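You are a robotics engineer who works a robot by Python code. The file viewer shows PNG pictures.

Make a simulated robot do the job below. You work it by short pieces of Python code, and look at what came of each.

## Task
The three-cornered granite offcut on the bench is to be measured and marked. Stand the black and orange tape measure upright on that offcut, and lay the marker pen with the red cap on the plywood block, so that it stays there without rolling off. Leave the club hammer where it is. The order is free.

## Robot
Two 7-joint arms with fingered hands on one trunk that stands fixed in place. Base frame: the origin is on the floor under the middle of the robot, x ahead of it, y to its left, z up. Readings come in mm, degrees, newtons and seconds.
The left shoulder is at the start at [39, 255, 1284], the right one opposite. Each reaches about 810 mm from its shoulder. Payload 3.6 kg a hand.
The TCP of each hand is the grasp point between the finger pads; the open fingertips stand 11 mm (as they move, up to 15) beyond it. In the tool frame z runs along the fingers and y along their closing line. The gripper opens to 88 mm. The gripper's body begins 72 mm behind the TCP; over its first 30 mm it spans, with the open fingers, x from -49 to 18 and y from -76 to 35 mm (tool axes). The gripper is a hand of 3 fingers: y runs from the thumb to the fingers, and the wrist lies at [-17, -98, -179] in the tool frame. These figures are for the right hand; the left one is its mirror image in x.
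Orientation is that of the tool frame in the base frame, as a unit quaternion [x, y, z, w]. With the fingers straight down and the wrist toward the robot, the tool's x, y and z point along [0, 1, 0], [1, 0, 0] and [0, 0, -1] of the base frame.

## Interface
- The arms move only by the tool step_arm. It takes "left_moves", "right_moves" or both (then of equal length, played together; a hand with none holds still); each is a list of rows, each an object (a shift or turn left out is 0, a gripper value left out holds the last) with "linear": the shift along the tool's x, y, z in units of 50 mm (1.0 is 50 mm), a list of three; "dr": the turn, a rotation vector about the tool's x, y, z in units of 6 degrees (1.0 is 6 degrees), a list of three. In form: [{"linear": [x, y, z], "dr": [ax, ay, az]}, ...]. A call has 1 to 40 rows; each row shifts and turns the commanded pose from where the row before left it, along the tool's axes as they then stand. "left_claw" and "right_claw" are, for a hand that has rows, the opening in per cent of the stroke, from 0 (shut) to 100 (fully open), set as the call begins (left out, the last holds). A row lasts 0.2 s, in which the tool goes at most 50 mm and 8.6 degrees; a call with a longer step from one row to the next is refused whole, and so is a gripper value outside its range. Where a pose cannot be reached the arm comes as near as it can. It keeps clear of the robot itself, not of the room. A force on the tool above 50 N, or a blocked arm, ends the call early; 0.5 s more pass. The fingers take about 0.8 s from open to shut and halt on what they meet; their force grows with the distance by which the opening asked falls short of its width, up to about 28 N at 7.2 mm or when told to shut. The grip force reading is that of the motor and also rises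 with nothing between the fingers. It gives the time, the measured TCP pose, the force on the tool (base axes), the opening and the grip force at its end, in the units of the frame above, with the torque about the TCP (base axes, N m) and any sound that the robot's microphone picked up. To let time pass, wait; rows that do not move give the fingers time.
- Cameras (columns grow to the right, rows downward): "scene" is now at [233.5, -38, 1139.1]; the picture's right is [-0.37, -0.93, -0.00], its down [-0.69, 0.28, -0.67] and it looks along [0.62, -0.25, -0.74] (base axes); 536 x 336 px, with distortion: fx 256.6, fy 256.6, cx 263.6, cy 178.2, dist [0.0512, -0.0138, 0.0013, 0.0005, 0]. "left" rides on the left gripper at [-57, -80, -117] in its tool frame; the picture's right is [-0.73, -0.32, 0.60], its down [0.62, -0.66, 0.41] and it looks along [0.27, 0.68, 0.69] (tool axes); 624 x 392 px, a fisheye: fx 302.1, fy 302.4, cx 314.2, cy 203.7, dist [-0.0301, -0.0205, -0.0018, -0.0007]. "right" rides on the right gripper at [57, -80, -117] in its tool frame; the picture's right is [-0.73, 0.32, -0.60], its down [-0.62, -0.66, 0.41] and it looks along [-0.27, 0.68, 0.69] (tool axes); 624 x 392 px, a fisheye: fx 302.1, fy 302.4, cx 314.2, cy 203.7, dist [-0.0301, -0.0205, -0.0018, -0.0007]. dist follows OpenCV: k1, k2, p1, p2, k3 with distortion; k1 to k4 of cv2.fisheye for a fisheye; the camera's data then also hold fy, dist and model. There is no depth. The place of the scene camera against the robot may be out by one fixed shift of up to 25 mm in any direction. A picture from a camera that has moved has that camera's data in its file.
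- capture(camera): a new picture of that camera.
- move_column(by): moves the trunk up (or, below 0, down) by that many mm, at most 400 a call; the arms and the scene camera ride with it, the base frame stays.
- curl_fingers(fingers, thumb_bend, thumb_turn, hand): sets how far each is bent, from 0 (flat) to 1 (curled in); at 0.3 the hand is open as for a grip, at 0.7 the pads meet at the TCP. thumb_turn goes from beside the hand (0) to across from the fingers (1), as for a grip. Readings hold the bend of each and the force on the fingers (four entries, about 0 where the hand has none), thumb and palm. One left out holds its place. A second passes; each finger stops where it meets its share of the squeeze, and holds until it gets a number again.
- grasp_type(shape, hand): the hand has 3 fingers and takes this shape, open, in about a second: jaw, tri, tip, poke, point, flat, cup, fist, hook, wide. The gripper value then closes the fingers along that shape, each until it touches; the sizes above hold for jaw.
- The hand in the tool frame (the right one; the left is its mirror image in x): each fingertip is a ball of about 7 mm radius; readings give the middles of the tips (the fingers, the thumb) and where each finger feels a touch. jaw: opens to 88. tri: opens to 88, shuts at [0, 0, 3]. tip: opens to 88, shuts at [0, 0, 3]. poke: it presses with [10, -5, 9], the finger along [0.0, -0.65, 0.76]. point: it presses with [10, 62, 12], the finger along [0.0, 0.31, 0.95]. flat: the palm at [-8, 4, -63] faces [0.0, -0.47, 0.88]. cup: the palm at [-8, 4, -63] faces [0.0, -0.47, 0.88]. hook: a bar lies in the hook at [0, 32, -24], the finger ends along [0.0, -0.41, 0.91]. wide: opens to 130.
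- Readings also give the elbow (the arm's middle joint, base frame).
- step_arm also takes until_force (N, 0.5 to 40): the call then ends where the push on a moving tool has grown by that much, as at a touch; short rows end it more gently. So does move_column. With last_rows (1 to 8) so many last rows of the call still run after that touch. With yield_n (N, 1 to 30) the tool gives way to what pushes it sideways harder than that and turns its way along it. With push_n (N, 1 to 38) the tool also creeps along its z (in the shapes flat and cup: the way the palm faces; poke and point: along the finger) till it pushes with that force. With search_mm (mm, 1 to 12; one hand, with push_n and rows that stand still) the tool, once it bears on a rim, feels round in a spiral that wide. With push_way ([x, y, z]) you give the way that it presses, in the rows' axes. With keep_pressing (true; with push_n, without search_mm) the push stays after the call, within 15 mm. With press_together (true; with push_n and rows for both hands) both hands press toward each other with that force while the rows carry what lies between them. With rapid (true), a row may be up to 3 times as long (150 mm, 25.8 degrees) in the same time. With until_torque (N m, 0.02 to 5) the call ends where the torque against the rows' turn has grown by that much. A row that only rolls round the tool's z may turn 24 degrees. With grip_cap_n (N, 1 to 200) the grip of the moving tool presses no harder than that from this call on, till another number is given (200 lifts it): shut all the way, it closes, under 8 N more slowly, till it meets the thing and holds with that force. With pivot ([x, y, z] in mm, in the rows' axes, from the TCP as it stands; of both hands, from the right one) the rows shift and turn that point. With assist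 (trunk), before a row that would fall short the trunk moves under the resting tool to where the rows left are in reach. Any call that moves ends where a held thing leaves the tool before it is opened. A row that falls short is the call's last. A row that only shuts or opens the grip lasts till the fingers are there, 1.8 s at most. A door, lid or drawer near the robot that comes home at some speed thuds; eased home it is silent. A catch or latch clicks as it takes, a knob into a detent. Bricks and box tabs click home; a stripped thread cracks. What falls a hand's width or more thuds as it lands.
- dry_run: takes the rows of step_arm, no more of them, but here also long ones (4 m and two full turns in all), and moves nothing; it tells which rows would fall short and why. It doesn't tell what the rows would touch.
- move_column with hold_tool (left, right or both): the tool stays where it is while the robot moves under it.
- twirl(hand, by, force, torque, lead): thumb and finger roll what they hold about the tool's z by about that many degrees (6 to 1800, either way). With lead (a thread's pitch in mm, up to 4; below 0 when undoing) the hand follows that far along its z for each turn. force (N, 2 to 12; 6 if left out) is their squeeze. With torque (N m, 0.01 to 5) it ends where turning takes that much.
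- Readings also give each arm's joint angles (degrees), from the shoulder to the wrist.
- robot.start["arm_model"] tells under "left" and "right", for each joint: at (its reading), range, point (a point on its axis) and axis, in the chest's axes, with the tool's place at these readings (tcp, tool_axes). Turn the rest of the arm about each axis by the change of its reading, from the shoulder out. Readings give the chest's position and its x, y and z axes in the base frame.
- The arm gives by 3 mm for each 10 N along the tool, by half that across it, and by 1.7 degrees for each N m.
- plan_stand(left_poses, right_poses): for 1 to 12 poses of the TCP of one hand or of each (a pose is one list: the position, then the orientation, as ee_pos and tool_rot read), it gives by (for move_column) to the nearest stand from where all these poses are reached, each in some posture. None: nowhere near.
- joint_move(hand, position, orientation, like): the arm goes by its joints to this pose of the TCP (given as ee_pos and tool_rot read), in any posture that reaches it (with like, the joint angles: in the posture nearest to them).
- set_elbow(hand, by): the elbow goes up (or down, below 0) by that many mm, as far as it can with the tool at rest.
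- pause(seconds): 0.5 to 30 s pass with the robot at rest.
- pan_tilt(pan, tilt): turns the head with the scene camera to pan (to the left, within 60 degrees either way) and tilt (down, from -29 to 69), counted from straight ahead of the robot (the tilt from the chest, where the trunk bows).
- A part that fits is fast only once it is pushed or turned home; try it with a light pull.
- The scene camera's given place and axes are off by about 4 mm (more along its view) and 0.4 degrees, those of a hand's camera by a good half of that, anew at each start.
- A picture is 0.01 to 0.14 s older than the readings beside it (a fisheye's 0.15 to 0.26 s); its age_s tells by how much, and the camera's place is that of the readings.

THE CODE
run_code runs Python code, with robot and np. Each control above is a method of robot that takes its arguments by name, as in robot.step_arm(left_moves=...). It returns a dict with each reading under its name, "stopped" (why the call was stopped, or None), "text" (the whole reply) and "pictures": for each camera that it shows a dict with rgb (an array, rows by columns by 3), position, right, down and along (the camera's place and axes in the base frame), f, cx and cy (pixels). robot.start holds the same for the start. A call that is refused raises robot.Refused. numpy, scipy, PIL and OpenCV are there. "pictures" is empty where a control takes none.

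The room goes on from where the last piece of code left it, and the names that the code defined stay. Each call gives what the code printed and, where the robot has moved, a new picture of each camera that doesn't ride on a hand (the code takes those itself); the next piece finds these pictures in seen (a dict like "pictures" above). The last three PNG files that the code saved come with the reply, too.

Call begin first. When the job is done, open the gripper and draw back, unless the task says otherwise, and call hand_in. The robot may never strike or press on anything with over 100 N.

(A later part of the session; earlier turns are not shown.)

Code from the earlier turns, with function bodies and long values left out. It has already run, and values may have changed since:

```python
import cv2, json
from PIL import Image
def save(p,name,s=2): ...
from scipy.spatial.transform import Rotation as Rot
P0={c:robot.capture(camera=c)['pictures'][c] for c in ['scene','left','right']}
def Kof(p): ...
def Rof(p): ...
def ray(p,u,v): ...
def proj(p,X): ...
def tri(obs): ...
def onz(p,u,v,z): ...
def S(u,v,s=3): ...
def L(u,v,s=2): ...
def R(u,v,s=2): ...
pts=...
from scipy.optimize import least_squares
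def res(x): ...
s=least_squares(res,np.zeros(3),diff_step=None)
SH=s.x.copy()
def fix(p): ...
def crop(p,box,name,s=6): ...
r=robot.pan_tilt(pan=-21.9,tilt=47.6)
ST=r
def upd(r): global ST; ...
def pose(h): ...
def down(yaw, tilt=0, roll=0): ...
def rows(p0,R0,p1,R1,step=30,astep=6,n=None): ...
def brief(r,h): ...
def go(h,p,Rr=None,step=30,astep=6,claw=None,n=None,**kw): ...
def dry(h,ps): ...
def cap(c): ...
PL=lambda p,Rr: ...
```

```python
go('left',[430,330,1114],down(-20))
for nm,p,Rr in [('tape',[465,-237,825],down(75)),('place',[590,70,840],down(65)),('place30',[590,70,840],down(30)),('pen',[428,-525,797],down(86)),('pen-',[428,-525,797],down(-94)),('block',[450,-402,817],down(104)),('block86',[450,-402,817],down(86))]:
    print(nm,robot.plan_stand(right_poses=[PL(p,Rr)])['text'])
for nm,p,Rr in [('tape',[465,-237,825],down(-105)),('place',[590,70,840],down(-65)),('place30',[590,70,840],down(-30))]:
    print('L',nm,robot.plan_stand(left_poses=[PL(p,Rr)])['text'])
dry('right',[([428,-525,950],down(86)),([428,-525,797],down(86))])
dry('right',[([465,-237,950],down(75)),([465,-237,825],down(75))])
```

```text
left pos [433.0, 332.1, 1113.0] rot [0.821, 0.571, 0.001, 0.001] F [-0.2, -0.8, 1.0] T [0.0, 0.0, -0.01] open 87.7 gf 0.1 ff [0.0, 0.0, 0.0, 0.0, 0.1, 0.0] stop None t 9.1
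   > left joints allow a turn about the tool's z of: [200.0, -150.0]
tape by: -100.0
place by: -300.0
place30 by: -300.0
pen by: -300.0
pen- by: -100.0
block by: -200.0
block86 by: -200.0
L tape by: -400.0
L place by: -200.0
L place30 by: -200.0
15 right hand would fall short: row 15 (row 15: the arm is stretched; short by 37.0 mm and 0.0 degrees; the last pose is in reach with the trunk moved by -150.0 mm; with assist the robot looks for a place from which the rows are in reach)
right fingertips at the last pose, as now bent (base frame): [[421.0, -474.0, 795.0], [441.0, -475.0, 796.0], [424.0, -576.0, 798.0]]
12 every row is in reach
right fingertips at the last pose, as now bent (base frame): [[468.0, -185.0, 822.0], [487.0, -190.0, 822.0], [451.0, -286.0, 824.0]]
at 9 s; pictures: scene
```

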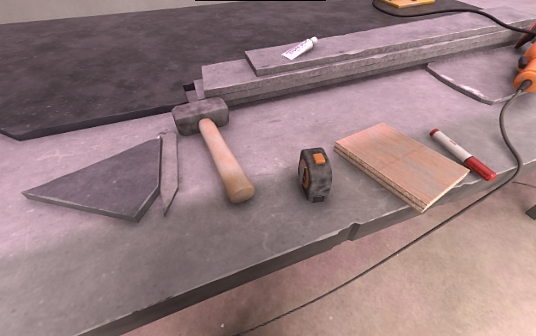

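```python
go('right',[440,-300,1000],down(70))
r=upd(robot.move_column(by=-100,hold_tool='both'));print(r['text'])
V={}
V['r1']=cap('right');save(V['r1'],'a.png',2)
V['l1']=cap('left');save(V['l1'],'b.png',2)
```

```text
right pos [438.5, -300.2, 999.8] rot [0.173, 0.985, 0.001, 0.001] F [-0.5, -0.6, -0.1] T [-0.01, -0.01, 0.0] open 87.6 gf 0.0 ff [0.1, 0.0, 0.0, 0.0, 0.0, 0.1] stop None t 12.7
   > right joints allow a turn about the tool's z of: [30.0, -70.0]
clock: 15.0
left_ee_pos: [432.3, 331.9, 1112.9]
left_tool_rot: [0.821, 0.571, 0.002, 0.0]
left_force: [0.3, 0.0, -0.6]
left_wrist_torque: [-0.01, -0.03, -0.02]
left_opening: 87.7
left_grasp_force: 0.1
left_shape: jaw
left_bend: [0.3, 0.3, 0.97]
left_finger forces: [0.0, 0.1, 0.1, 0.0, 0.0, 0.0]
left_fingertips: [[-10.7, 51.5, 2.9], [10.4, 51.1, 3.1], [-0.3, -51.2, 1.2]]
left_joint angles: [57.8, 71.9, -21.9, 125.7, 82.0, -88.2, 24.8]
left_elbow: [164.0, 547.5, 1137.2]
right_ee_pos: [437.9, -299.8, 1000.5]
right_tool_rot: [0.173, 0.985, 0.001, 0.001]
right_force: [0.4, -0.2, -0.3]
right_wrist_torque: [-0.01, 0.0, 0.01]
right_opening: 87.6
right_grasp_force: 0.1
right_shape: jaw
right_bend: [0.3, 0.3, 0.97]
right_finger forces: [0.1, 0.0, 0.1, 0.0, 0.1, 0.0]
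right_fingertips: [[9.8, 51.0, 3.7], [-10.1, 51.1, 2.9], [-0.4, -51.7, 0.8]]
right_joint angles: [-38.8, 112.9, 34.5, 112.5, 129.5, -44.1, -50.5]
right_elbow: [175.2, -533.2, 1264.5]
trunk travel left (down, up): [-326.0, 431.0]
chest position: [45.5, -0.8, 1185.6]
chest axes: [[0.9938, 0.0, -0.1114], [0.0, 1.0, 0.0], [0.1114, 0.0, 0.9938]]
head pan, tilt: [-21.9, 47.6]
at 15 s; pictures: scene, a.png, b.png
```

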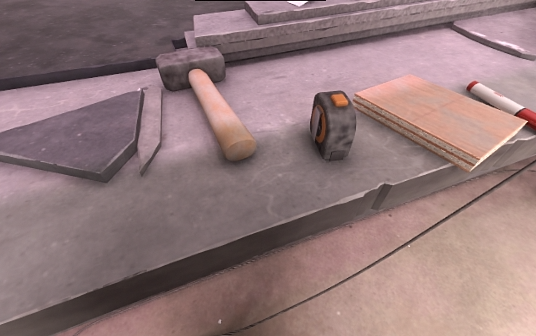

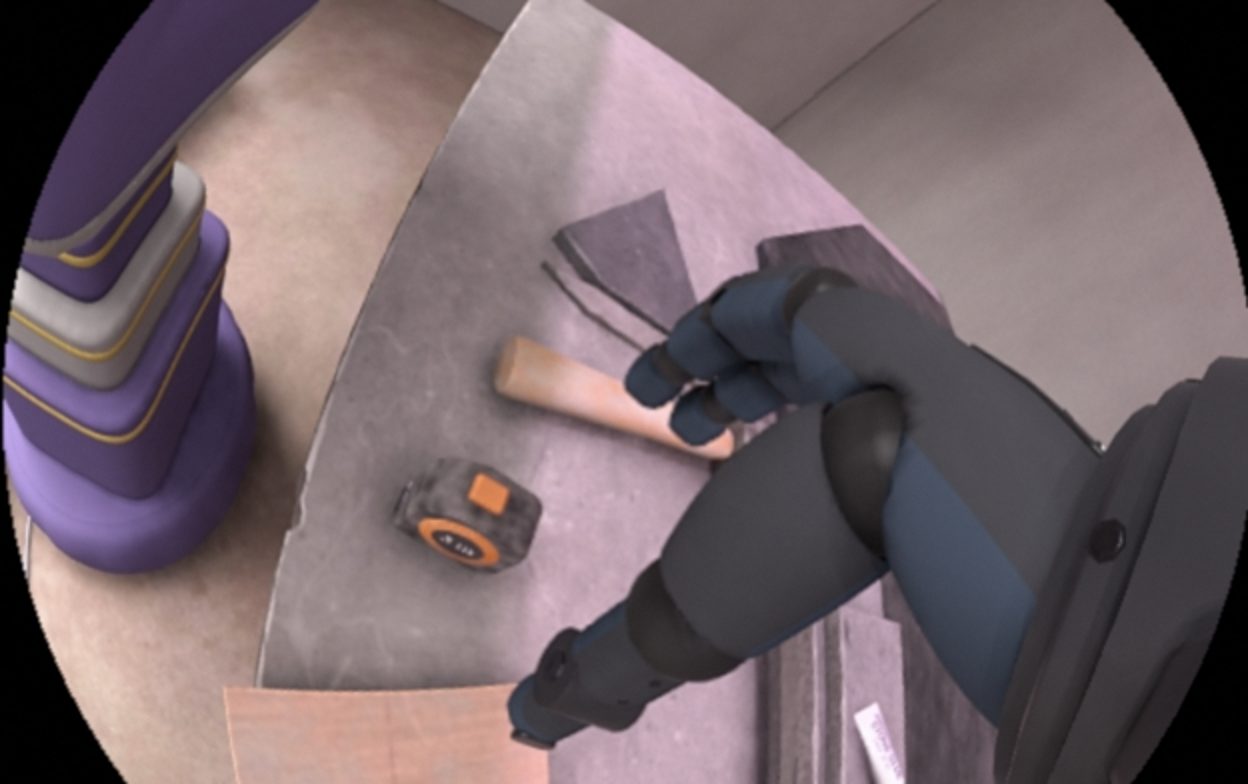

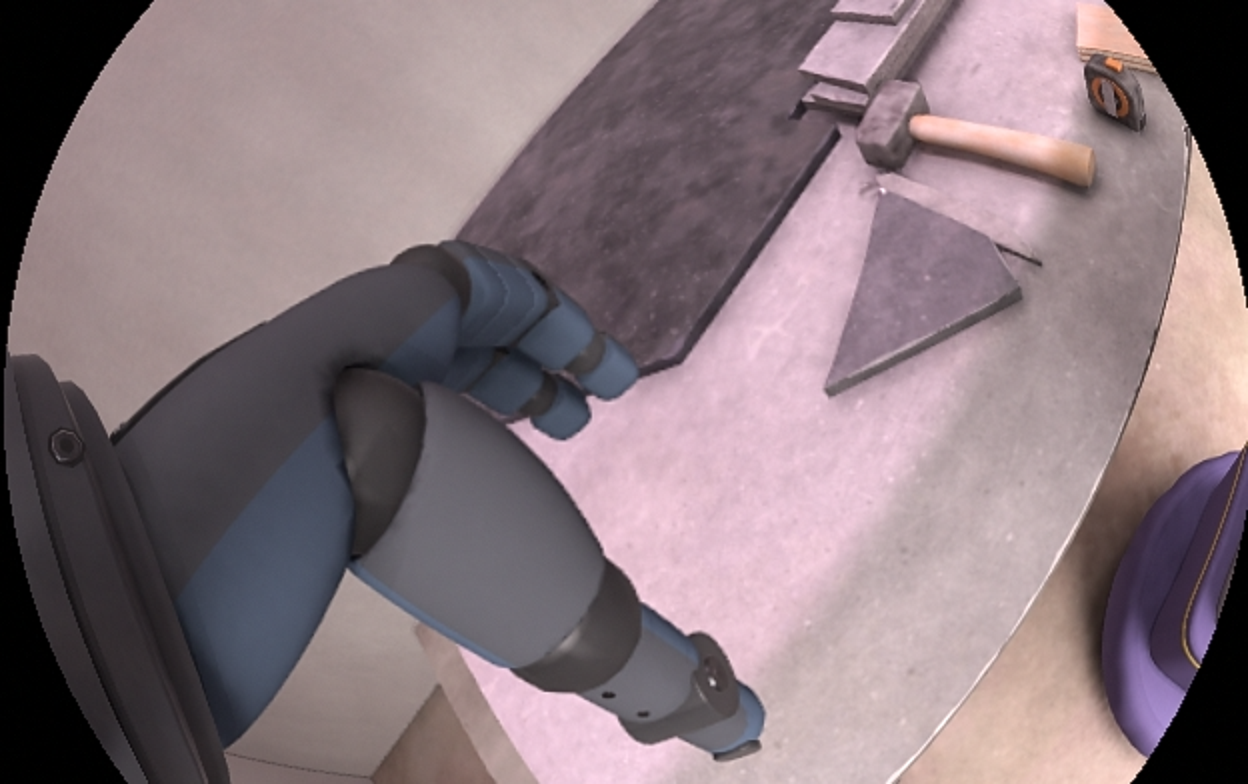

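```python
V['s1']=cap('scene')
crop(V['r1'],(185,215,285,300),'a.png',10)
crop(V['s1'],(295,80,375,170),'b.png',10)
crop(V['l1'],(525,15,590,75),'c.png',12)
print(V['s1']['position'],V['r1']['position'])
```

```text
[ 235.86227321  -49.6531418  1015.93458636] [ 356.8 -355.4 1115.4]
at 15 s; pictures: a.png, b.png, c.png
```

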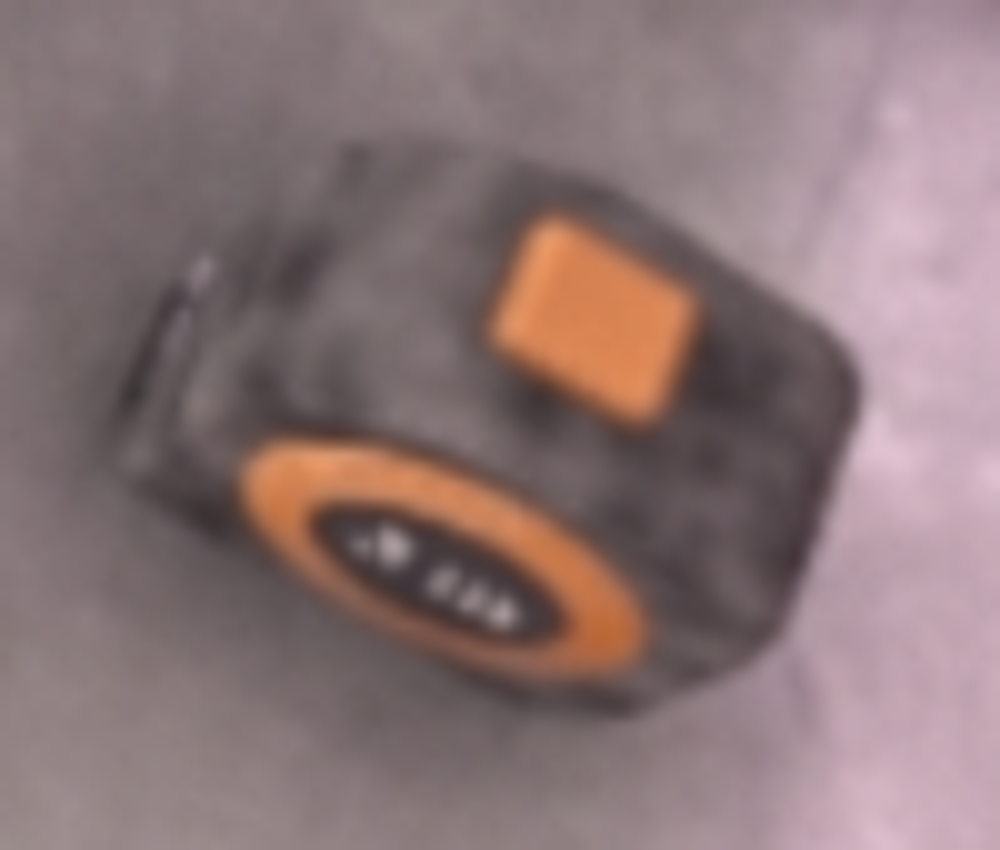

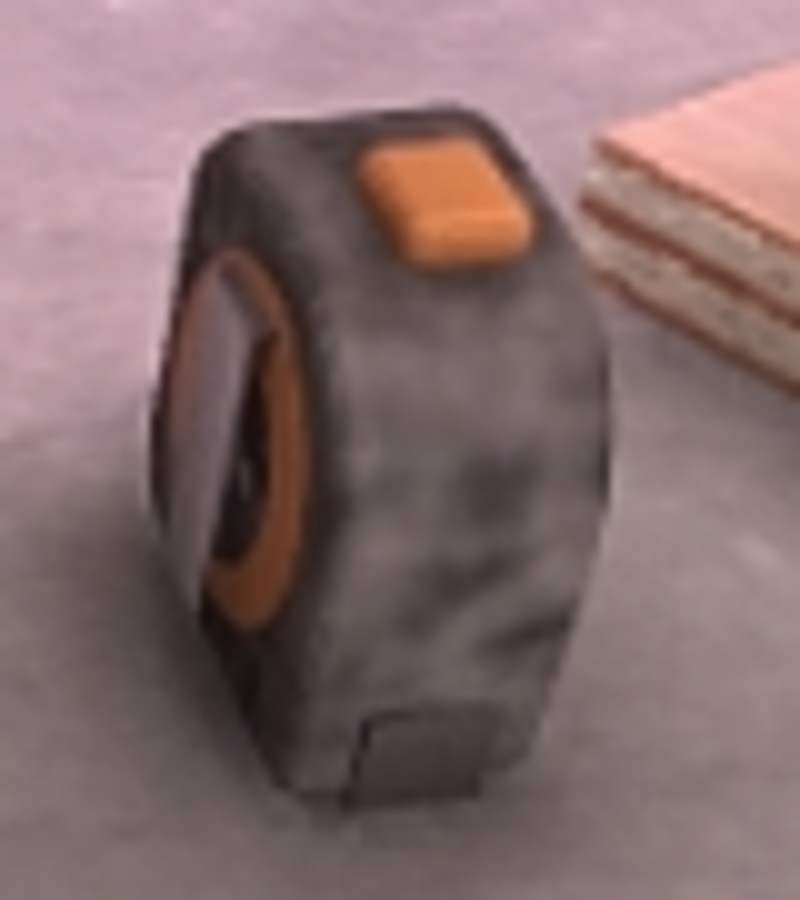

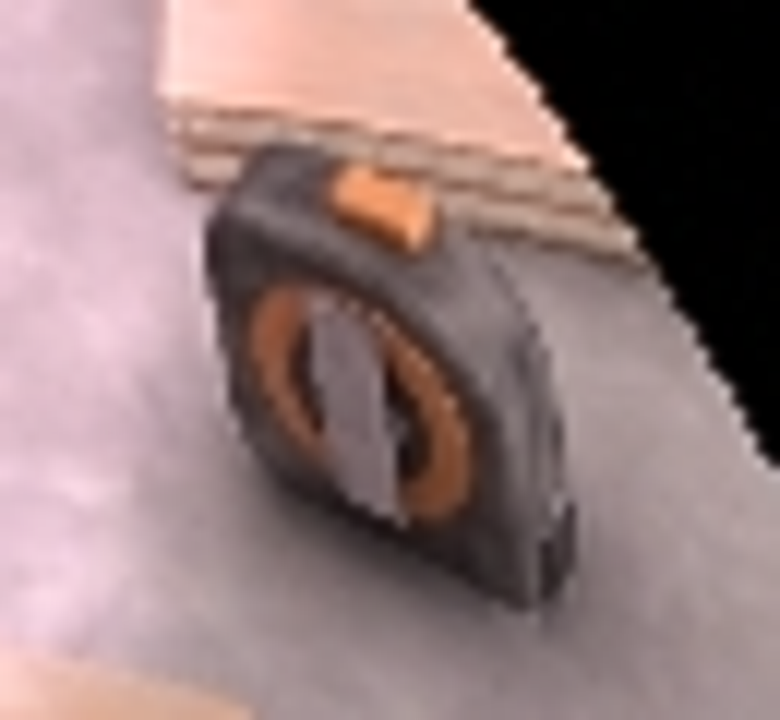

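```python
def C(p,box,s): return lambda u,v:(p,box[0]+(u+.5)/s-.5,box[1]+(v+.5)/s-.5)
a=C(V['r1'],(185,215),10);b=C(V['s1'],(295,80),10);c=C(V['l1'],(525,15),12);d=C(P0['right'],(60,70),4);e=C(P0['scene'],(270,110),6)
print('btn',tri([a(598,318),b(445,178),c(388,195),d(216,123),e(291,284),L(1126,456)]))
print('btn',tri([a(598,318),c(388,195),d(216,123),L(1126,456)]))
print('label',tri([a(440,574),d(237,223)]))
print('hook',tri([a(155,345),b(425,760),c(558,555),e(290,535)]))
print('clip',tri([b(215,430),c(355,410),L(1092,472)]))
z=852
q=[onz(*a(*uv),z) for uv in [(485,338),(550,210),(703,300),(645,433)]];print(q)
print(np.degrees(np.arctan2(*(q[3]-q[0]+q[2]-q[1])[1::-1])),np.degrees(np.arctan2(*(q[1]-q[0]+q[2]-q[3])[1::-1])))
for zz in [817]:
    q=[onz(*a(*uv),zz) for uv in [(243,480),(648,648)]];print(q,np.degrees(np.arctan2(*(q[1]-q[0])[1::-1])))
def overlay(p,segs,box,name,s=8):
    im=np.array(Image.fromarray(np.asarray(p['rgb']).astype(np.uint8)).crop(box).resize(((box[2]-box[0])*s,(box[3]-box[1])*s),Image.BICUBIC))
    for A,B in segs:
        uv=proj(p,np.linspace(A,B,12));uv=((uv-box[:2]+.5)*s-.5).round().astype(np.int32)
        cv2.polylines(im,[uv],False,(0,255,0),1)
    if name: Image.fromarray(im).save(name)
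    return im
def boxsegs(cx,cy,z0,z1,l,w,yaw):
    a=np.radians(yaw);u=np.array([np.cos(a),np.sin(a),0]);v=np.array([-np.sin(a),np.cos(a),0])
    cs=[np.array([cx,cy,0])+u*l/2*i+v*w/2*j for i,j in [(1,1),(1,-1),(-1,-1),(-1,1)]]
    s=[]
    for i in range(4):
        for z in (z0,z1): s.append((cs[i]+[0,0,z],cs[(i+1)%4]+[0,0,z]))
        s.append((cs[i]+[0,0,z0],cs[i]+[0,0,z1]))
    return s
sg=boxsegs(462,-238,786,850,68,34,-18)
overlay(V['r1'],sg,(185,215,285,300),'a.png');overlay(V['s1'],sg,(295,80,375,170),'b.png');_=overlay(V['l1'],sg,(525,15,590,75),'c.png',12)
```

```text
btn (array([ 458.1, -236. ,  854.6]), [0.8, 0.9, 2.6, 2.9, 1.0, 1.0])
btn (array([ 457.8, -236.6,  855.3]), [1.1, 2.0, 2.7, 1.6])
label (array([ 459.8, -255.4,  818.7]), [1.7, 1.7])
hook (array([ 427.8, -228.4,  790. ]), [1.1, 0.7, 1.0, 0.5])
clip (array([ 471.7, -220.5,  813.7]), [1.0, 3.9, 3.4])
[array([ 447.9, -240.1,  852. ]), array([ 452.3, -224.3,  852. ]), array([ 470.7, -228.1,  852. ]), array([ 466.5, -244.4,  852. ])]
-12.348323319112325 75.00194693853592
[array([ 435.6, -249.9,  817. ]), array([ 485.2, -254.5,  817. ])] -5.298565069899932
at 15 s; pictures: a.png, b.png, c.png
```

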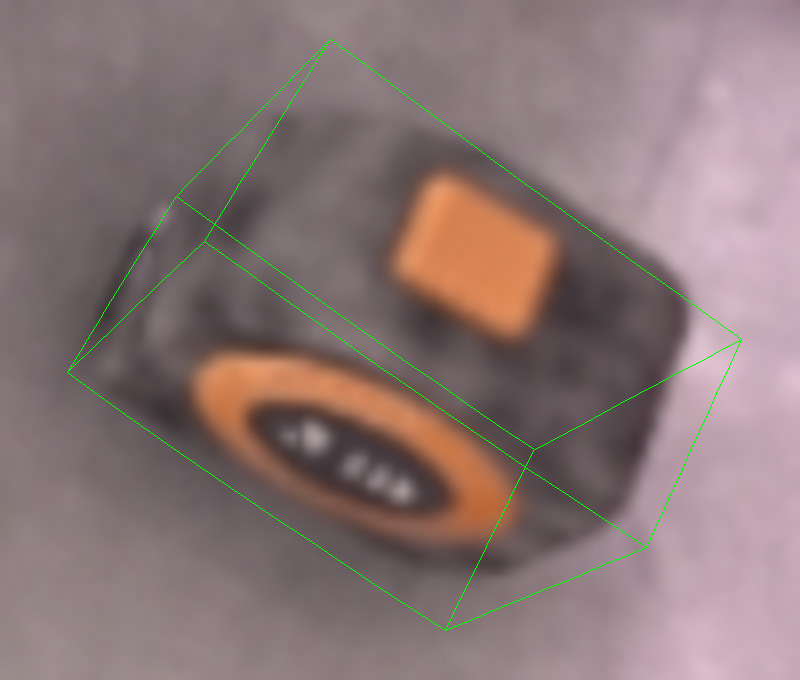

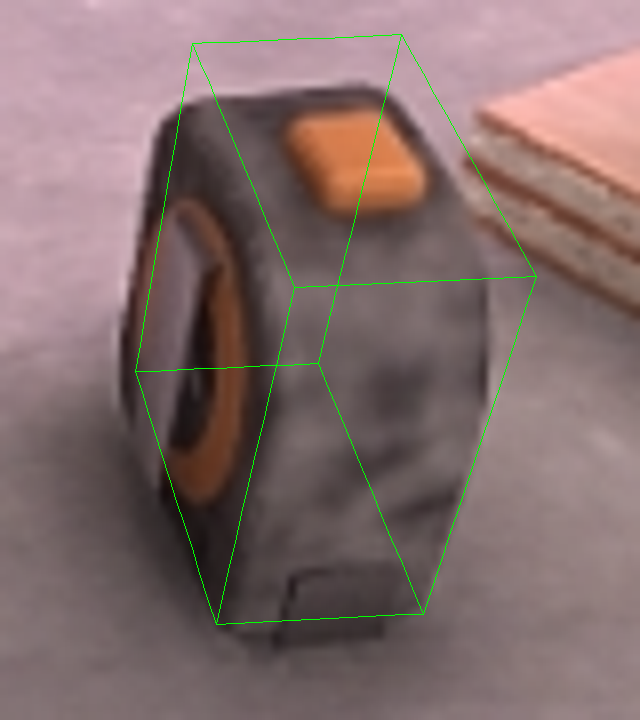

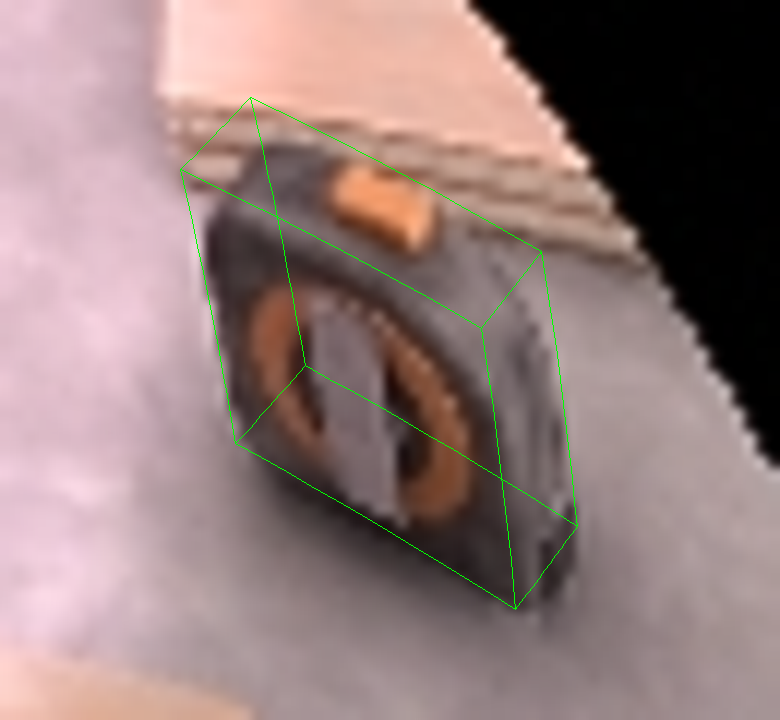

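```python
l1=C(V['l1'],(0,0),2);r1=C(V['r1'],(0,0),2);sb=C(P0['sb'],(0,0),3)
T1=tri([l1(824,385),r1(664,190),S(62,579),sb(860,529)]);T2=tri([l1(1019,287),r1(560,232),S(402,651),L(786,680),sb(1040,752)]);T3=tri([l1(993,238),r1(594,271),S(470,555),L(797,597),sb(1140,715)]);T4=tri([l1(882,191),S(474,414),L(745,465),sb(1214,580)])
print(T1,T2,T3,T4,sep='\n')
poly=np.array([T[0][:2] for T in (T1,T2,T3,T4)],np.float32)
best=max(((cv2.pointPolygonTest(poly,(float(x),float(y)),True),x,y) for x in range(500,680,2) for y in range(0,200,2)));print(best)
for yaw in (76,50,30):
    dry('right',[([463.5,-237,822],down(76)),([463.5,-237,920],down(76)),([585,68,920],down(yaw)),([585,68,835],down(yaw))])
```

```text
(array([612.3, 204.6, 795. ]), [2.7, 1.0, 2.8, 4.7])
(array([497.2,  46.3, 794. ]), [1.7, 2.2, 2.7, 3.0, 5.5])
(array([539.2,   8.6, 802.6]), [2.1, 6.4, 4.1, 7.7, 5.7])
(array([675.5,  -9.1, 796.5]), [1.5, 1.7, 3.1, 5.8])
(61.85406708642568, 588, 66)
15 right hand would fall short: row 4, 9, 10, 11, 12, 13, 14, 15 (row 4: joint 1, 5 at its end (1 is at the shoulder); short by 13.0 mm and 0.0 degrees; another posture of the arm reaches the last pose; with assist the robot looks for a place from which the rows are in reach)
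right fingertips at the last pose, as now bent (base frame): [[588.0, 119.0, 830.0], [608.0, 114.0, 830.0], [573.0, 17.0, 832.0]]
15 right hand would fall short: row 4, 10, 11, 12, 13, 14, 15 (row 4: joint 1, 5 at its end (1 is at the shoulder); short by 13.0 mm and 0.0 degrees; another posture of the arm reaches the last pose; with assist the robot looks for a place from which the rows are in reach)
right fingertips at the last pose, as now bent (base frame): [[611.0, 112.0, 830.0], [626.0, 99.0, 830.0], [553.0, 28.0, 832.0]]
15 right hand would fall short: row 4, 10, 11, 12, 13, 14, 15 (row 4: joint 1, 5 at its end (1 is at the shoulder); short by 13.0 mm and 0.0 degrees; another posture of the arm reaches the last pose; with assist the robot looks for a place from which the rows are in reach)
right fingertips at the last pose, as now bent (base frame): [[625.0, 101.0, 830.0], [635.0, 83.0, 830.0], [542.0, 41.0, 832.0]]
at 15 s; pictures: scene
```

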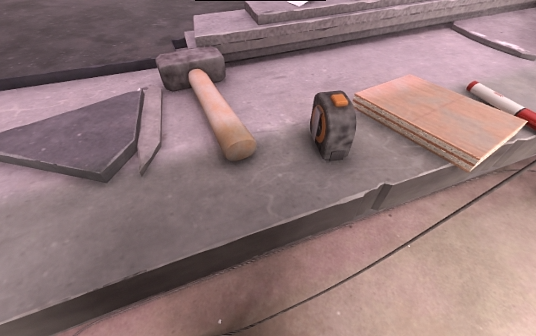

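```python
AM=robot.start['arm_model']
def fk(h,q,ch=None):
    m=AM[h];Rr=np.eye(3);t=np.zeros(3);js=[]
    for i in range(7):
        ax=np.array(m['axis'][i]);ax=ax/np.linalg.norm(ax);pt=np.array(m['point'][i])
        js.append(Rr@pt+t)
        Ri=Rot.from_rotvec(ax*np.radians(q[i]-m['at'][i])).as_matrix()
        t=t+Rr@(pt-Ri@pt);Rr=Rr@Ri
    cp,cA=ch if ch else (np.array(ST['chest position']),np.array(ST['chest axes']).T)
    return cA@(Rr@np.array(m['tcp'])+t)+cp, Rot.from_matrix(cA@Rr@np.array(m['tool_axes']).T), [cA@j+cp for j in js]
p,Rr,js=fk('right',ST['right_joint angles']);print(p,Rr.as_quat(),js[3],ST['right_ee_pos'])
def chest(by):
    f=-by/100;a=np.radians(3+3.39*f)
    return np.array([22.5+23*f,-1,1284-98.4*f]),Rot.from_euler('y',a).as_matrix()
def ik(h,p,Rr,q0,ch=None,w=0.01):
    rg=np.array(AM[h]['range'])
    def f(q):
        a,b,_=fk(h,q,ch);return np.r_[a-p,200*(b*Rr.inv()).as_rotvec(),w*(q-q0)]
    s=least_squares(f,np.clip(q0,rg[:,0]+1,rg[:,1]-1),bounds=(rg[:,0],rg[:,1]),max_nfev=60)
    return s.x,np.linalg.norm(s.fun[:6])
rng=np.random.default_rng(0);rg=np.array(AM['right']['range'])
import time;t0=time.time()
for by in (-100,-200):
  for nm,p,Rr in [('tape',[463,-237,822],down(76)),('place',[585,66,835],down(60))]:
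    sols=[]
    for k in range(14):
        q,e=ik('right',np.array(p),Rr,rng.uniform(rg[:,0],rg[:,1]),chest(by))
        if e<2: sols.append((np.min(np.minimum(q-rg[:,0],rg[:,1]-q)).round(),q.round().tolist(),fk('right',q,chest(by))[2][3].round().tolist()))
    print(by,nm)
    for s_ in sorted(sols,reverse=True)[:6]: print('  ',s_)
print(time.time()-t0)
```

```text
[ 435.45224922 -298.97617739 1003.10860105] [ 1.72892157e-01  9.84938996e-01 -2.50599990e-05  1.86424736e-03] [ 176.4657374  -534.23695671 1264.753601  ] [437.9, -299.8, 1000.5]
-100 tape
   (np.float64(40.0), [51.0, 54.0, -61.0, 97.0, -90.0, 55.0, 132.0], [216.0, -491.0, 1049.0])
   (np.float64(35.0), [29.0, 37.0, -23.0, 97.0, 72.0, -80.0, -52.0], [186.0, -432.0, 958.0])
   (np.float64(34.0), [28.0, 35.0, -21.0, 97.0, -110.0, 81.0, 127.0], [184.0, -425.0, 952.0])
   (np.float64(31.0), [27.0, 33.0, -19.0, 97.0, -112.0, 84.0, 127.0], [183.0, -417.0, 946.0])
   (np.float64(0.0), [109.0, -16.0, 147.0, 97.0, -79.0, -70.0, -158.0], [365.0, -182.0, 1229.0])
   (np.float64(0.0), [109.0, -16.0, 147.0, 97.0, -79.0, -70.0, -158.0], [365.0, -182.0, 1229.0])
-100 place
   (np.float64(18.0), [60.0, -5.0, -50.0, 52.0, 49.0, -59.0, -22.0], [322.0, -205.0, 1016.0])
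   (np.float64(4.0), [50.0, -19.0, -15.0, 52.0, 20.0, -70.0, -39.0], [286.0, -144.0, 995.0])
   (np.float64(0.0), [100.0, -11.0, -147.0, 52.0, -10.0, 18.0, 136.0], [367.0, -178.0, 1179.0])
   (np.float64(0.0), [50.0, -21.0, -11.0, 52.0, -164.0, 71.0, 139.0], [283.0, -136.0, 995.0])
-200 tape
   (np.float64(33.0), [72.0, 64.0, -72.0, 111.0, 98.0, -57.0, -37.0], [234.0, -521.0, 1018.0])
   (np.float64(29.0), [67.0, 63.0, -66.0, 111.0, -84.0, 59.0, 143.0], [232.0, -520.0, 1008.0])
   (np.float64(7.0), [-59.0, 122.0, 46.0, 111.0, -57.0, 33.0, 130.0], [263.0, -507.0, 1134.0])
   (np.float64(0.0), [130.0, -19.0, 147.0, 111.0, 92.0, 73.0, 23.0], [358.0, -167.0, 1215.0])
   (np.float64(0.0), [130.0, -19.0, 147.0, 111.0, 92.0, 73.0, 23.0], [358.0, -167.0, 1215.0])
   (np.float64(0.0), [-40.0, 147.0, 10.0, 111.0, -158.0, -22.0, -116.0], [306.0, -419.0, 1235.0])
-200 place
   (np.float64(28.0), [105.0, 5.0, -113.0, 71.0, 101.0, -33.0, 4.0], [398.0, -256.0, 1105.0])
   (np.float64(2.0), [121.0, -8.0, -145.0, 71.0, -14.0, 16.0, 147.0], [379.0, -194.0, 1177.0])
   (np.float64(0.0), [68.0, 1.0, -52.0, 71.0, -129.0, 72.0, 172.0], [362.0, -234.0, 939.0])
   (np.float64(0.0), [68.0, 1.0, -52.0, 71.0, -129.0, 72.0, 172.0], [362.0, -234.0, 939.0])
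   (np.float64(0.0), [54.0, -23.0, -12.0, 71.0, 14.0, -89.0, -33.0], [304.0, -126.0, 900.0])
5.781182050704956
at 15 s; pictures: none, as the robot has not moved
```

```python
r=upd(robot.set_elbow(hand='right',by=-150));brief(r,'right');print(r['right_joint angles'],r['right_elbow'])
```

```text
right pos [437.2, -300.0, 999.8] rot [0.173, 0.985, 0.001, 0.001] F [-0.2, 0.7, -1.1] T [-0.03, -0.02, 0.01] open 87.6 gf 0.0 ff [0.1, 0.1, 0.1, 0.0, 0.0, 0.0] stop None t 16.6
   > right hand out of reach, approached as far as the arm can: row 1
[-65.6, 105.8, 68.2, 112.4, 116.6, -54.1, -41.9] [171.8, -546.1, 1207.8]
at 17 s; pictures: scene
```

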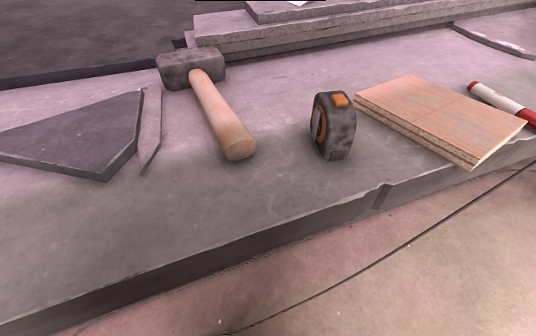

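```python
q0=np.array(ST['right_joint angles'])
tp=np.array([440,-290,990.])
q1,e=ik('right',tp,down(72),np.array([70,72,-70,110,100,-60,-40.]));print(q1.round(),e,fk('right',q1)[2][3])
for s_ in np.linspace(0,1,9):
    p,Rr,js=fk('right',q0+(q1-q0)*s_);print(p.round(),js[3].round(),js[5].round(),Rr.apply([0,0,1]).round(2))
```

```text
[ 74.  72. -67. 111. 107. -64. -38.] 0.00029303189541250507 [ 181.00687555 -541.56112015 1149.42198038]
[ 436. -299. 1002.] [ 172. -546. 1209.] [ 418. -396. 1181.] [ 0. -0. -1.]
[ 432. -345. 1009.] [ 143. -554. 1220.] [ 403. -431. 1192.] [ 0.01 -0.06 -1.  ]
[ 423. -379. 1010.] [ 116. -561. 1216.] [ 387. -460. 1194.] [ 0.01 -0.07 -1.  ]
[ 415. -396. 1004.] [  98. -564. 1200.] [ 374. -479. 1187.] [ 0.   -0.04 -1.  ]
[ 412. -395.  995.] [  92. -565. 1178.] [ 370. -485. 1174.] [-0.  0. -1.]
[ 415. -377.  986.] [ 100. -563. 1156.] [ 376. -477. 1161.] [-0.    0.05 -1.  ]
[ 422. -349.  982.] [ 121. -558. 1141.] [ 391. -455. 1154.] [-0.01  0.07 -1.  ]
[ 432. -317.  984.] [ 149. -551. 1138.] [ 409. -424. 1156.] [-0.01  0.06 -1.  ]
[ 440. -290.  990.] [ 181. -542. 1149.] [ 426. -388. 1169.] [ 0. -0. -1.]
at 17 s; pictures: none, as the robot has not moved
```

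```python
r=upd(robot.joint_move(hand='right',position=tp.tolist(),orientation=down(72).as_quat().tolist(),like=q1.tolist()));brief(r,'right');print(r['right_joint angles'],r['right_elbow'])
r=upd(robot.move_column(by=-50));brief(r,'right');print(r['right_joint angles'],r['right_elbow'],r['left_ee_pos'])
for yaw in (76,55):
    dry('right',[([463.5,-237,930],down(76)),([463.5,-237,822],down(76)),([463.5,-237,920],down(76)),([585,68,920],down(yaw)),([585,68,830],down(yaw))])
```

```text
right pos [439.5, -289.5, 990.4] rot [0.156, 0.988, 0.001, 0.001] F [-0.5, 0.2, 0.4] T [-0.01, 0.03, -0.02] open 87.6 gf 0.0 ff [0.0, 0.1, 0.0, 0.1, 0.0, 0.0] stop None t 22.4
[70.1, 71.4, -61.5, 111.8, 105.4, -65.8, -37.5] [180.2, -543.6, 1141.1]
right pos [440.0, -290.1, 940.2] rot [0.156, 0.988, 0.0, 0.0] F [0.0, -0.2, -1.7] T [-0.02, -0.02, -0.01] open 87.6 gf 0.2 ff [0.0, 0.1, 0.0, 0.1, 0.1, 0.0] stop None t 23.6
[52.0, 68.4, -36.0, 115.5, 100.1, -73.8, -34.2] [187.4, -538.7, 1054.0] [432.8, 332.7, 1064.6]
16 every row is in reach
right fingertips at the last pose, as now bent (base frame): [[588.0, 120.0, 827.0], [608.0, 115.0, 827.0], [573.0, 19.0, 829.0]]
16 every row is in reach
right fingertips at the last pose, as now bent (base frame): [[607.0, 115.0, 827.0], [623.0, 104.0, 827.0], [556.0, 26.0, 829.0]]
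at 24 s; pictures: scene
```

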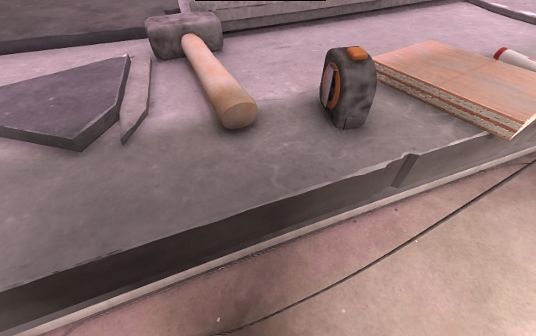

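```python
upd(robot.pan_tilt(pan=-25,tilt=28))
go('right',[463.5,-236,900],down(76),step=20)
V['r2']=cap('right');V['s2']=cap('scene')
sg=boxsegs(463.5,-237,784,850,68,35,-14)
overlay(V['r2'],sg,(150,130,400,392),'a.png',4);_=overlay(V['s2'],sg,(200,30,460,280),'b.png',4)
```

```text
right pos [461.1, -235.7, 898.5] rot [0.125, 0.992, -0.002, -0.004] F [-0.5, 0.5, -0.7] T [0.0, -0.05, 0.0] open 87.6 gf 0.1 ff [0.1, 0.1, 0.0, 0.0, 0.1, 0.0] stop None t 26.0
   > right joints allow a turn about the tool's z of: [170.0, -160.0]
at 26 s; pictures: scene, a.png, b.png
```

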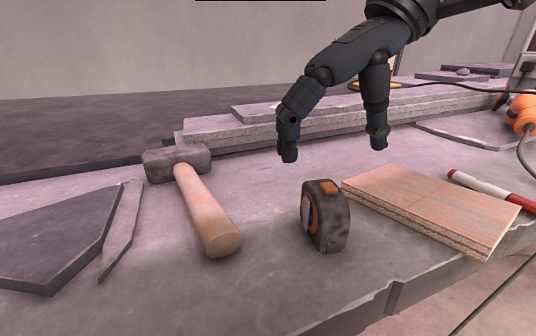

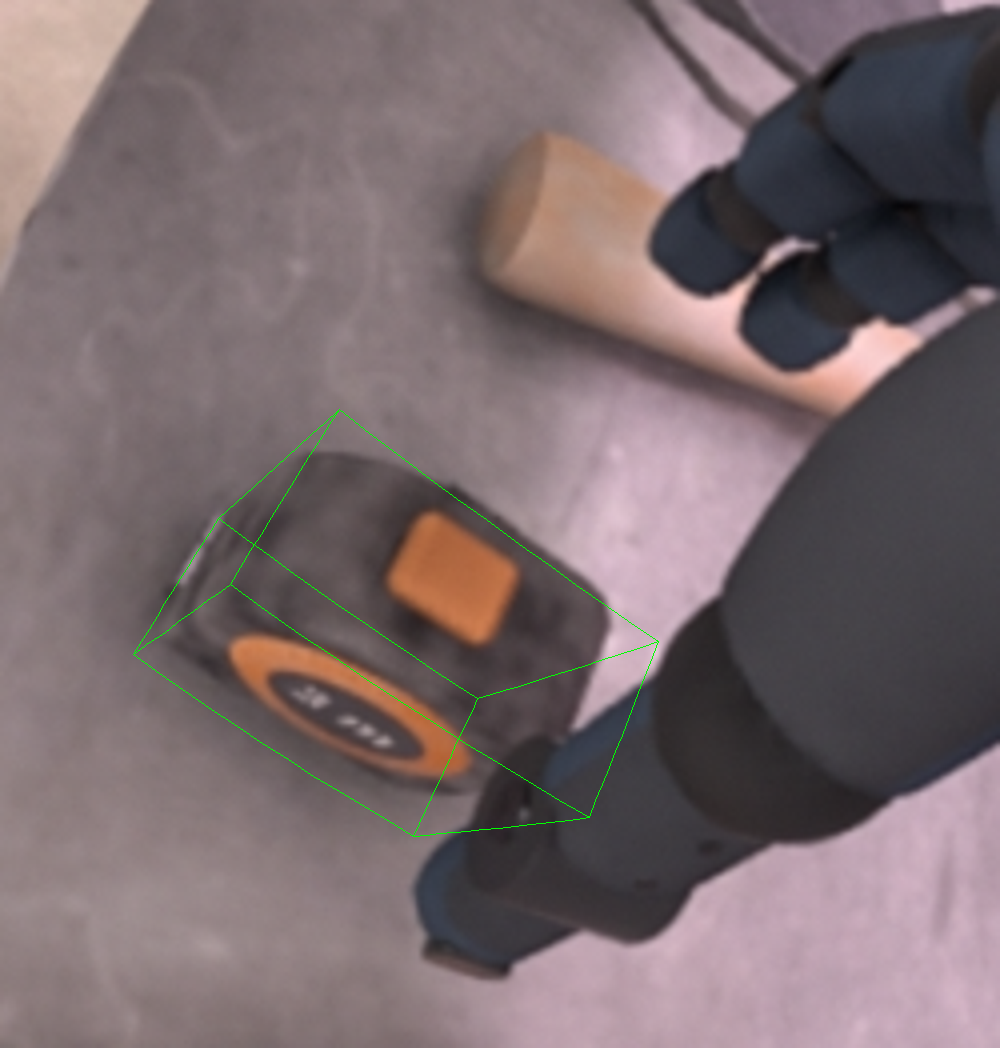

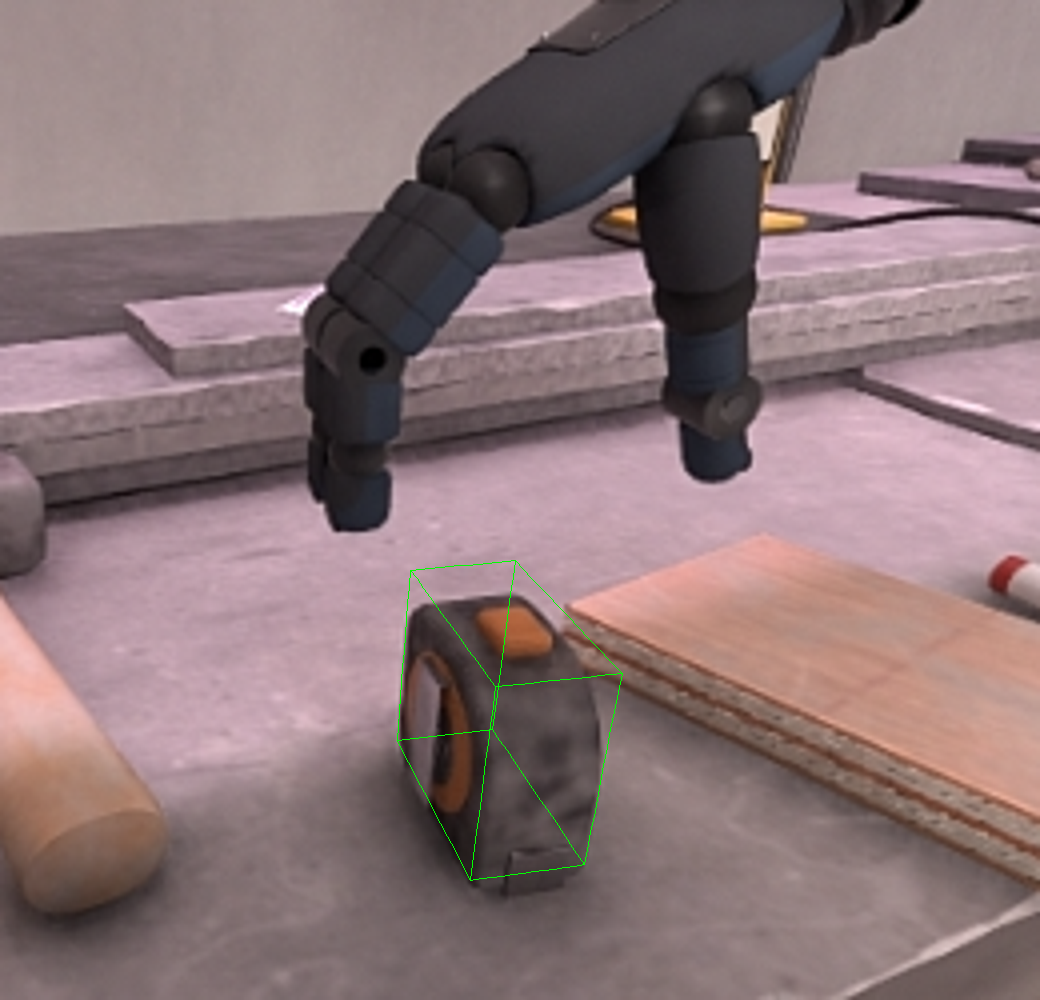

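```python
go('right',[462,-235,821],down(76),step=10,claw=80,until_force=6)
V['r3']=cap('right');V['s3']=cap('scene')
crop(V['r3'],(150,130,400,392),'a.png',4);crop(V['s3'],(220,80,440,280),'b.png',5)
print(ST['right_fingertips'])
```

```text
right pos [464.5, -234.3, 821.7] rot [0.118, 0.993, 0.003, 0.003] F [0.3, -0.3, 1.2] T [0.01, 0.02, 0.02] open 70.5 gf 0.0 ff [0.0, 0.0, 0.1, 0.0, 0.0, 0.0] stop None t 29.6
   > right joints allow a turn about the tool's z of: [120.0, -160.0]
[[9.6, 42.5, 3.9], [-9.7, 43.2, 4.0], [0.0, -45.1, 2.4]]
at 30 s; pictures: scene, a.png, b.png
```

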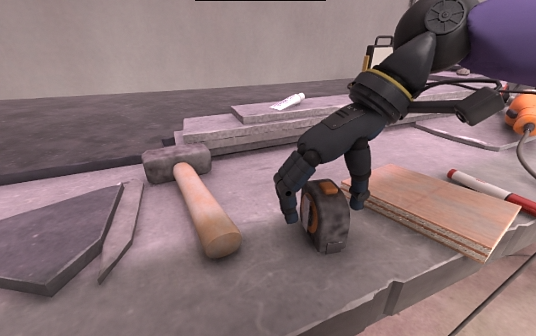

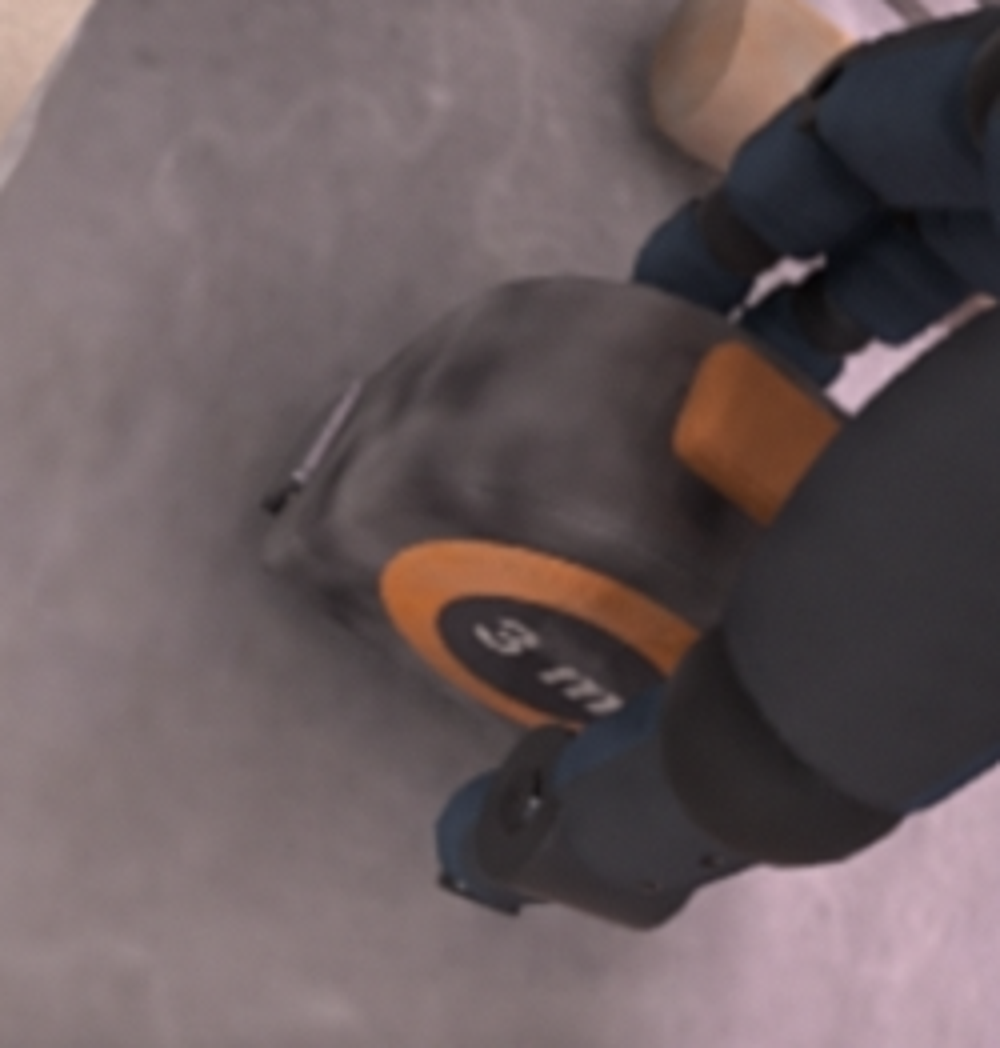

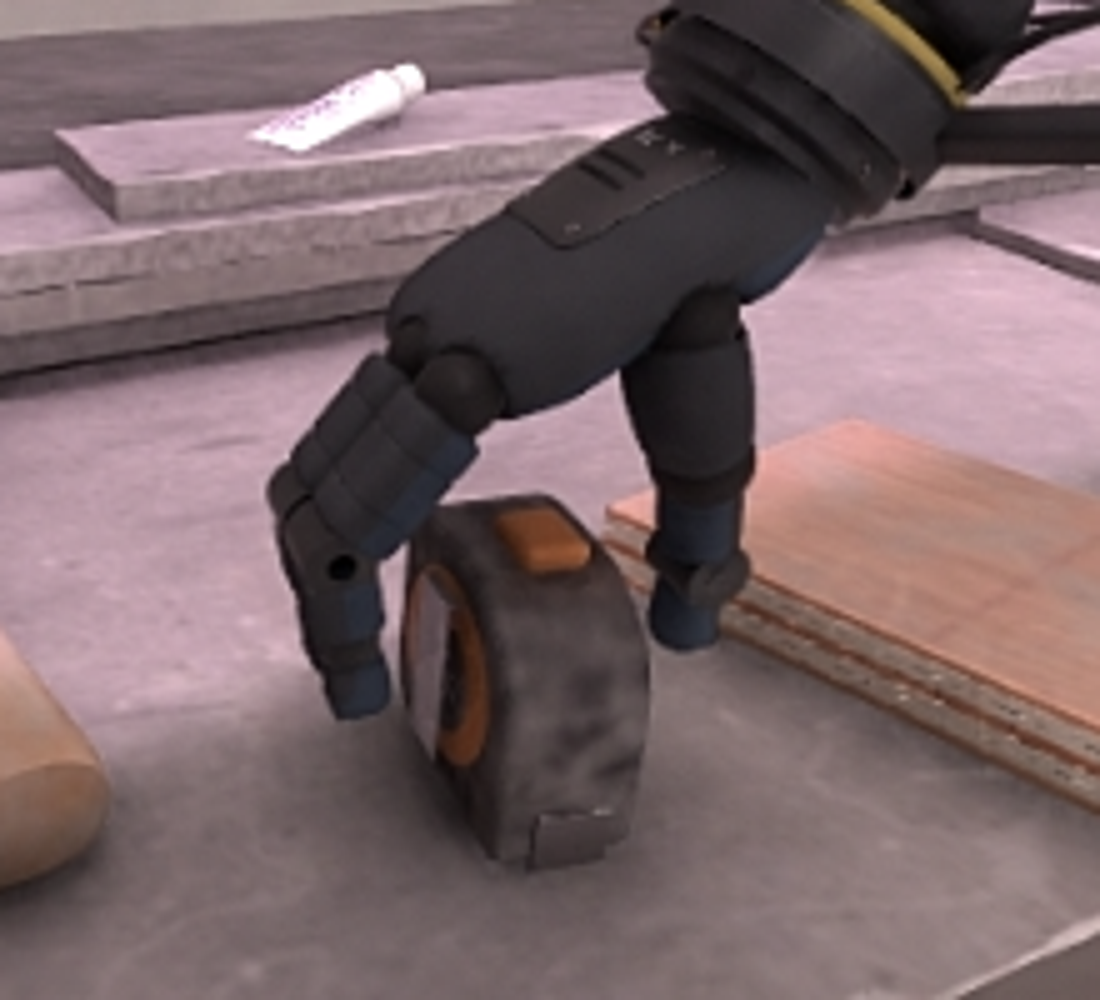

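```python
a2=C(V['r2'],(150,130),4);a3=C(V['r3'],(150,130),4)
X,e=tri([a(440,574),a2(347,718),a3(560,675)]);p,Rr=pose('right');print(X,e,Rr.inv().apply(X-p))
Z=[{'linear':[0,0,0],'dr':[0,0,0]}]
def claw(h,v,n=3,**kw):
    r=upd(robot.step_arm(**{h+'_moves':Z*n,h+'_claw':v},**kw));brief(r,h);print(r[h+'_fingertips']);return r
claw('right',55)
V['r4']=cap('right');V['s4']=cap('scene')
crop(V['r4'],(150,130,400,392),'a.png',4);crop(V['s4'],(220,80,440,280),'b.png',5)
```

```text
[ 463.7 -249.7  807.9] [1.0, 1.6, 1.5] [ -2.75911123 -15.25031705  13.71331962]
right pos [464.5, -234.3, 821.9] rot [0.118, 0.993, 0.002, 0.003] F [-0.1, 0.2, 1.2] T [-0.03, 0.01, -0.01] open 48.1 gf 0.1 ff [0.0, 0.0, 0.0, 0.0, 0.0, 0.0] stop None t 31.5
   > right joints allow a turn about the tool's z of: [120.0, -160.0]
[[9.9, 32.0, 3.0], [-10.5, 32.1, 2.7], [0.0, -32.7, 2.6]]
at 32 s; pictures: scene, a.png, b.png
```

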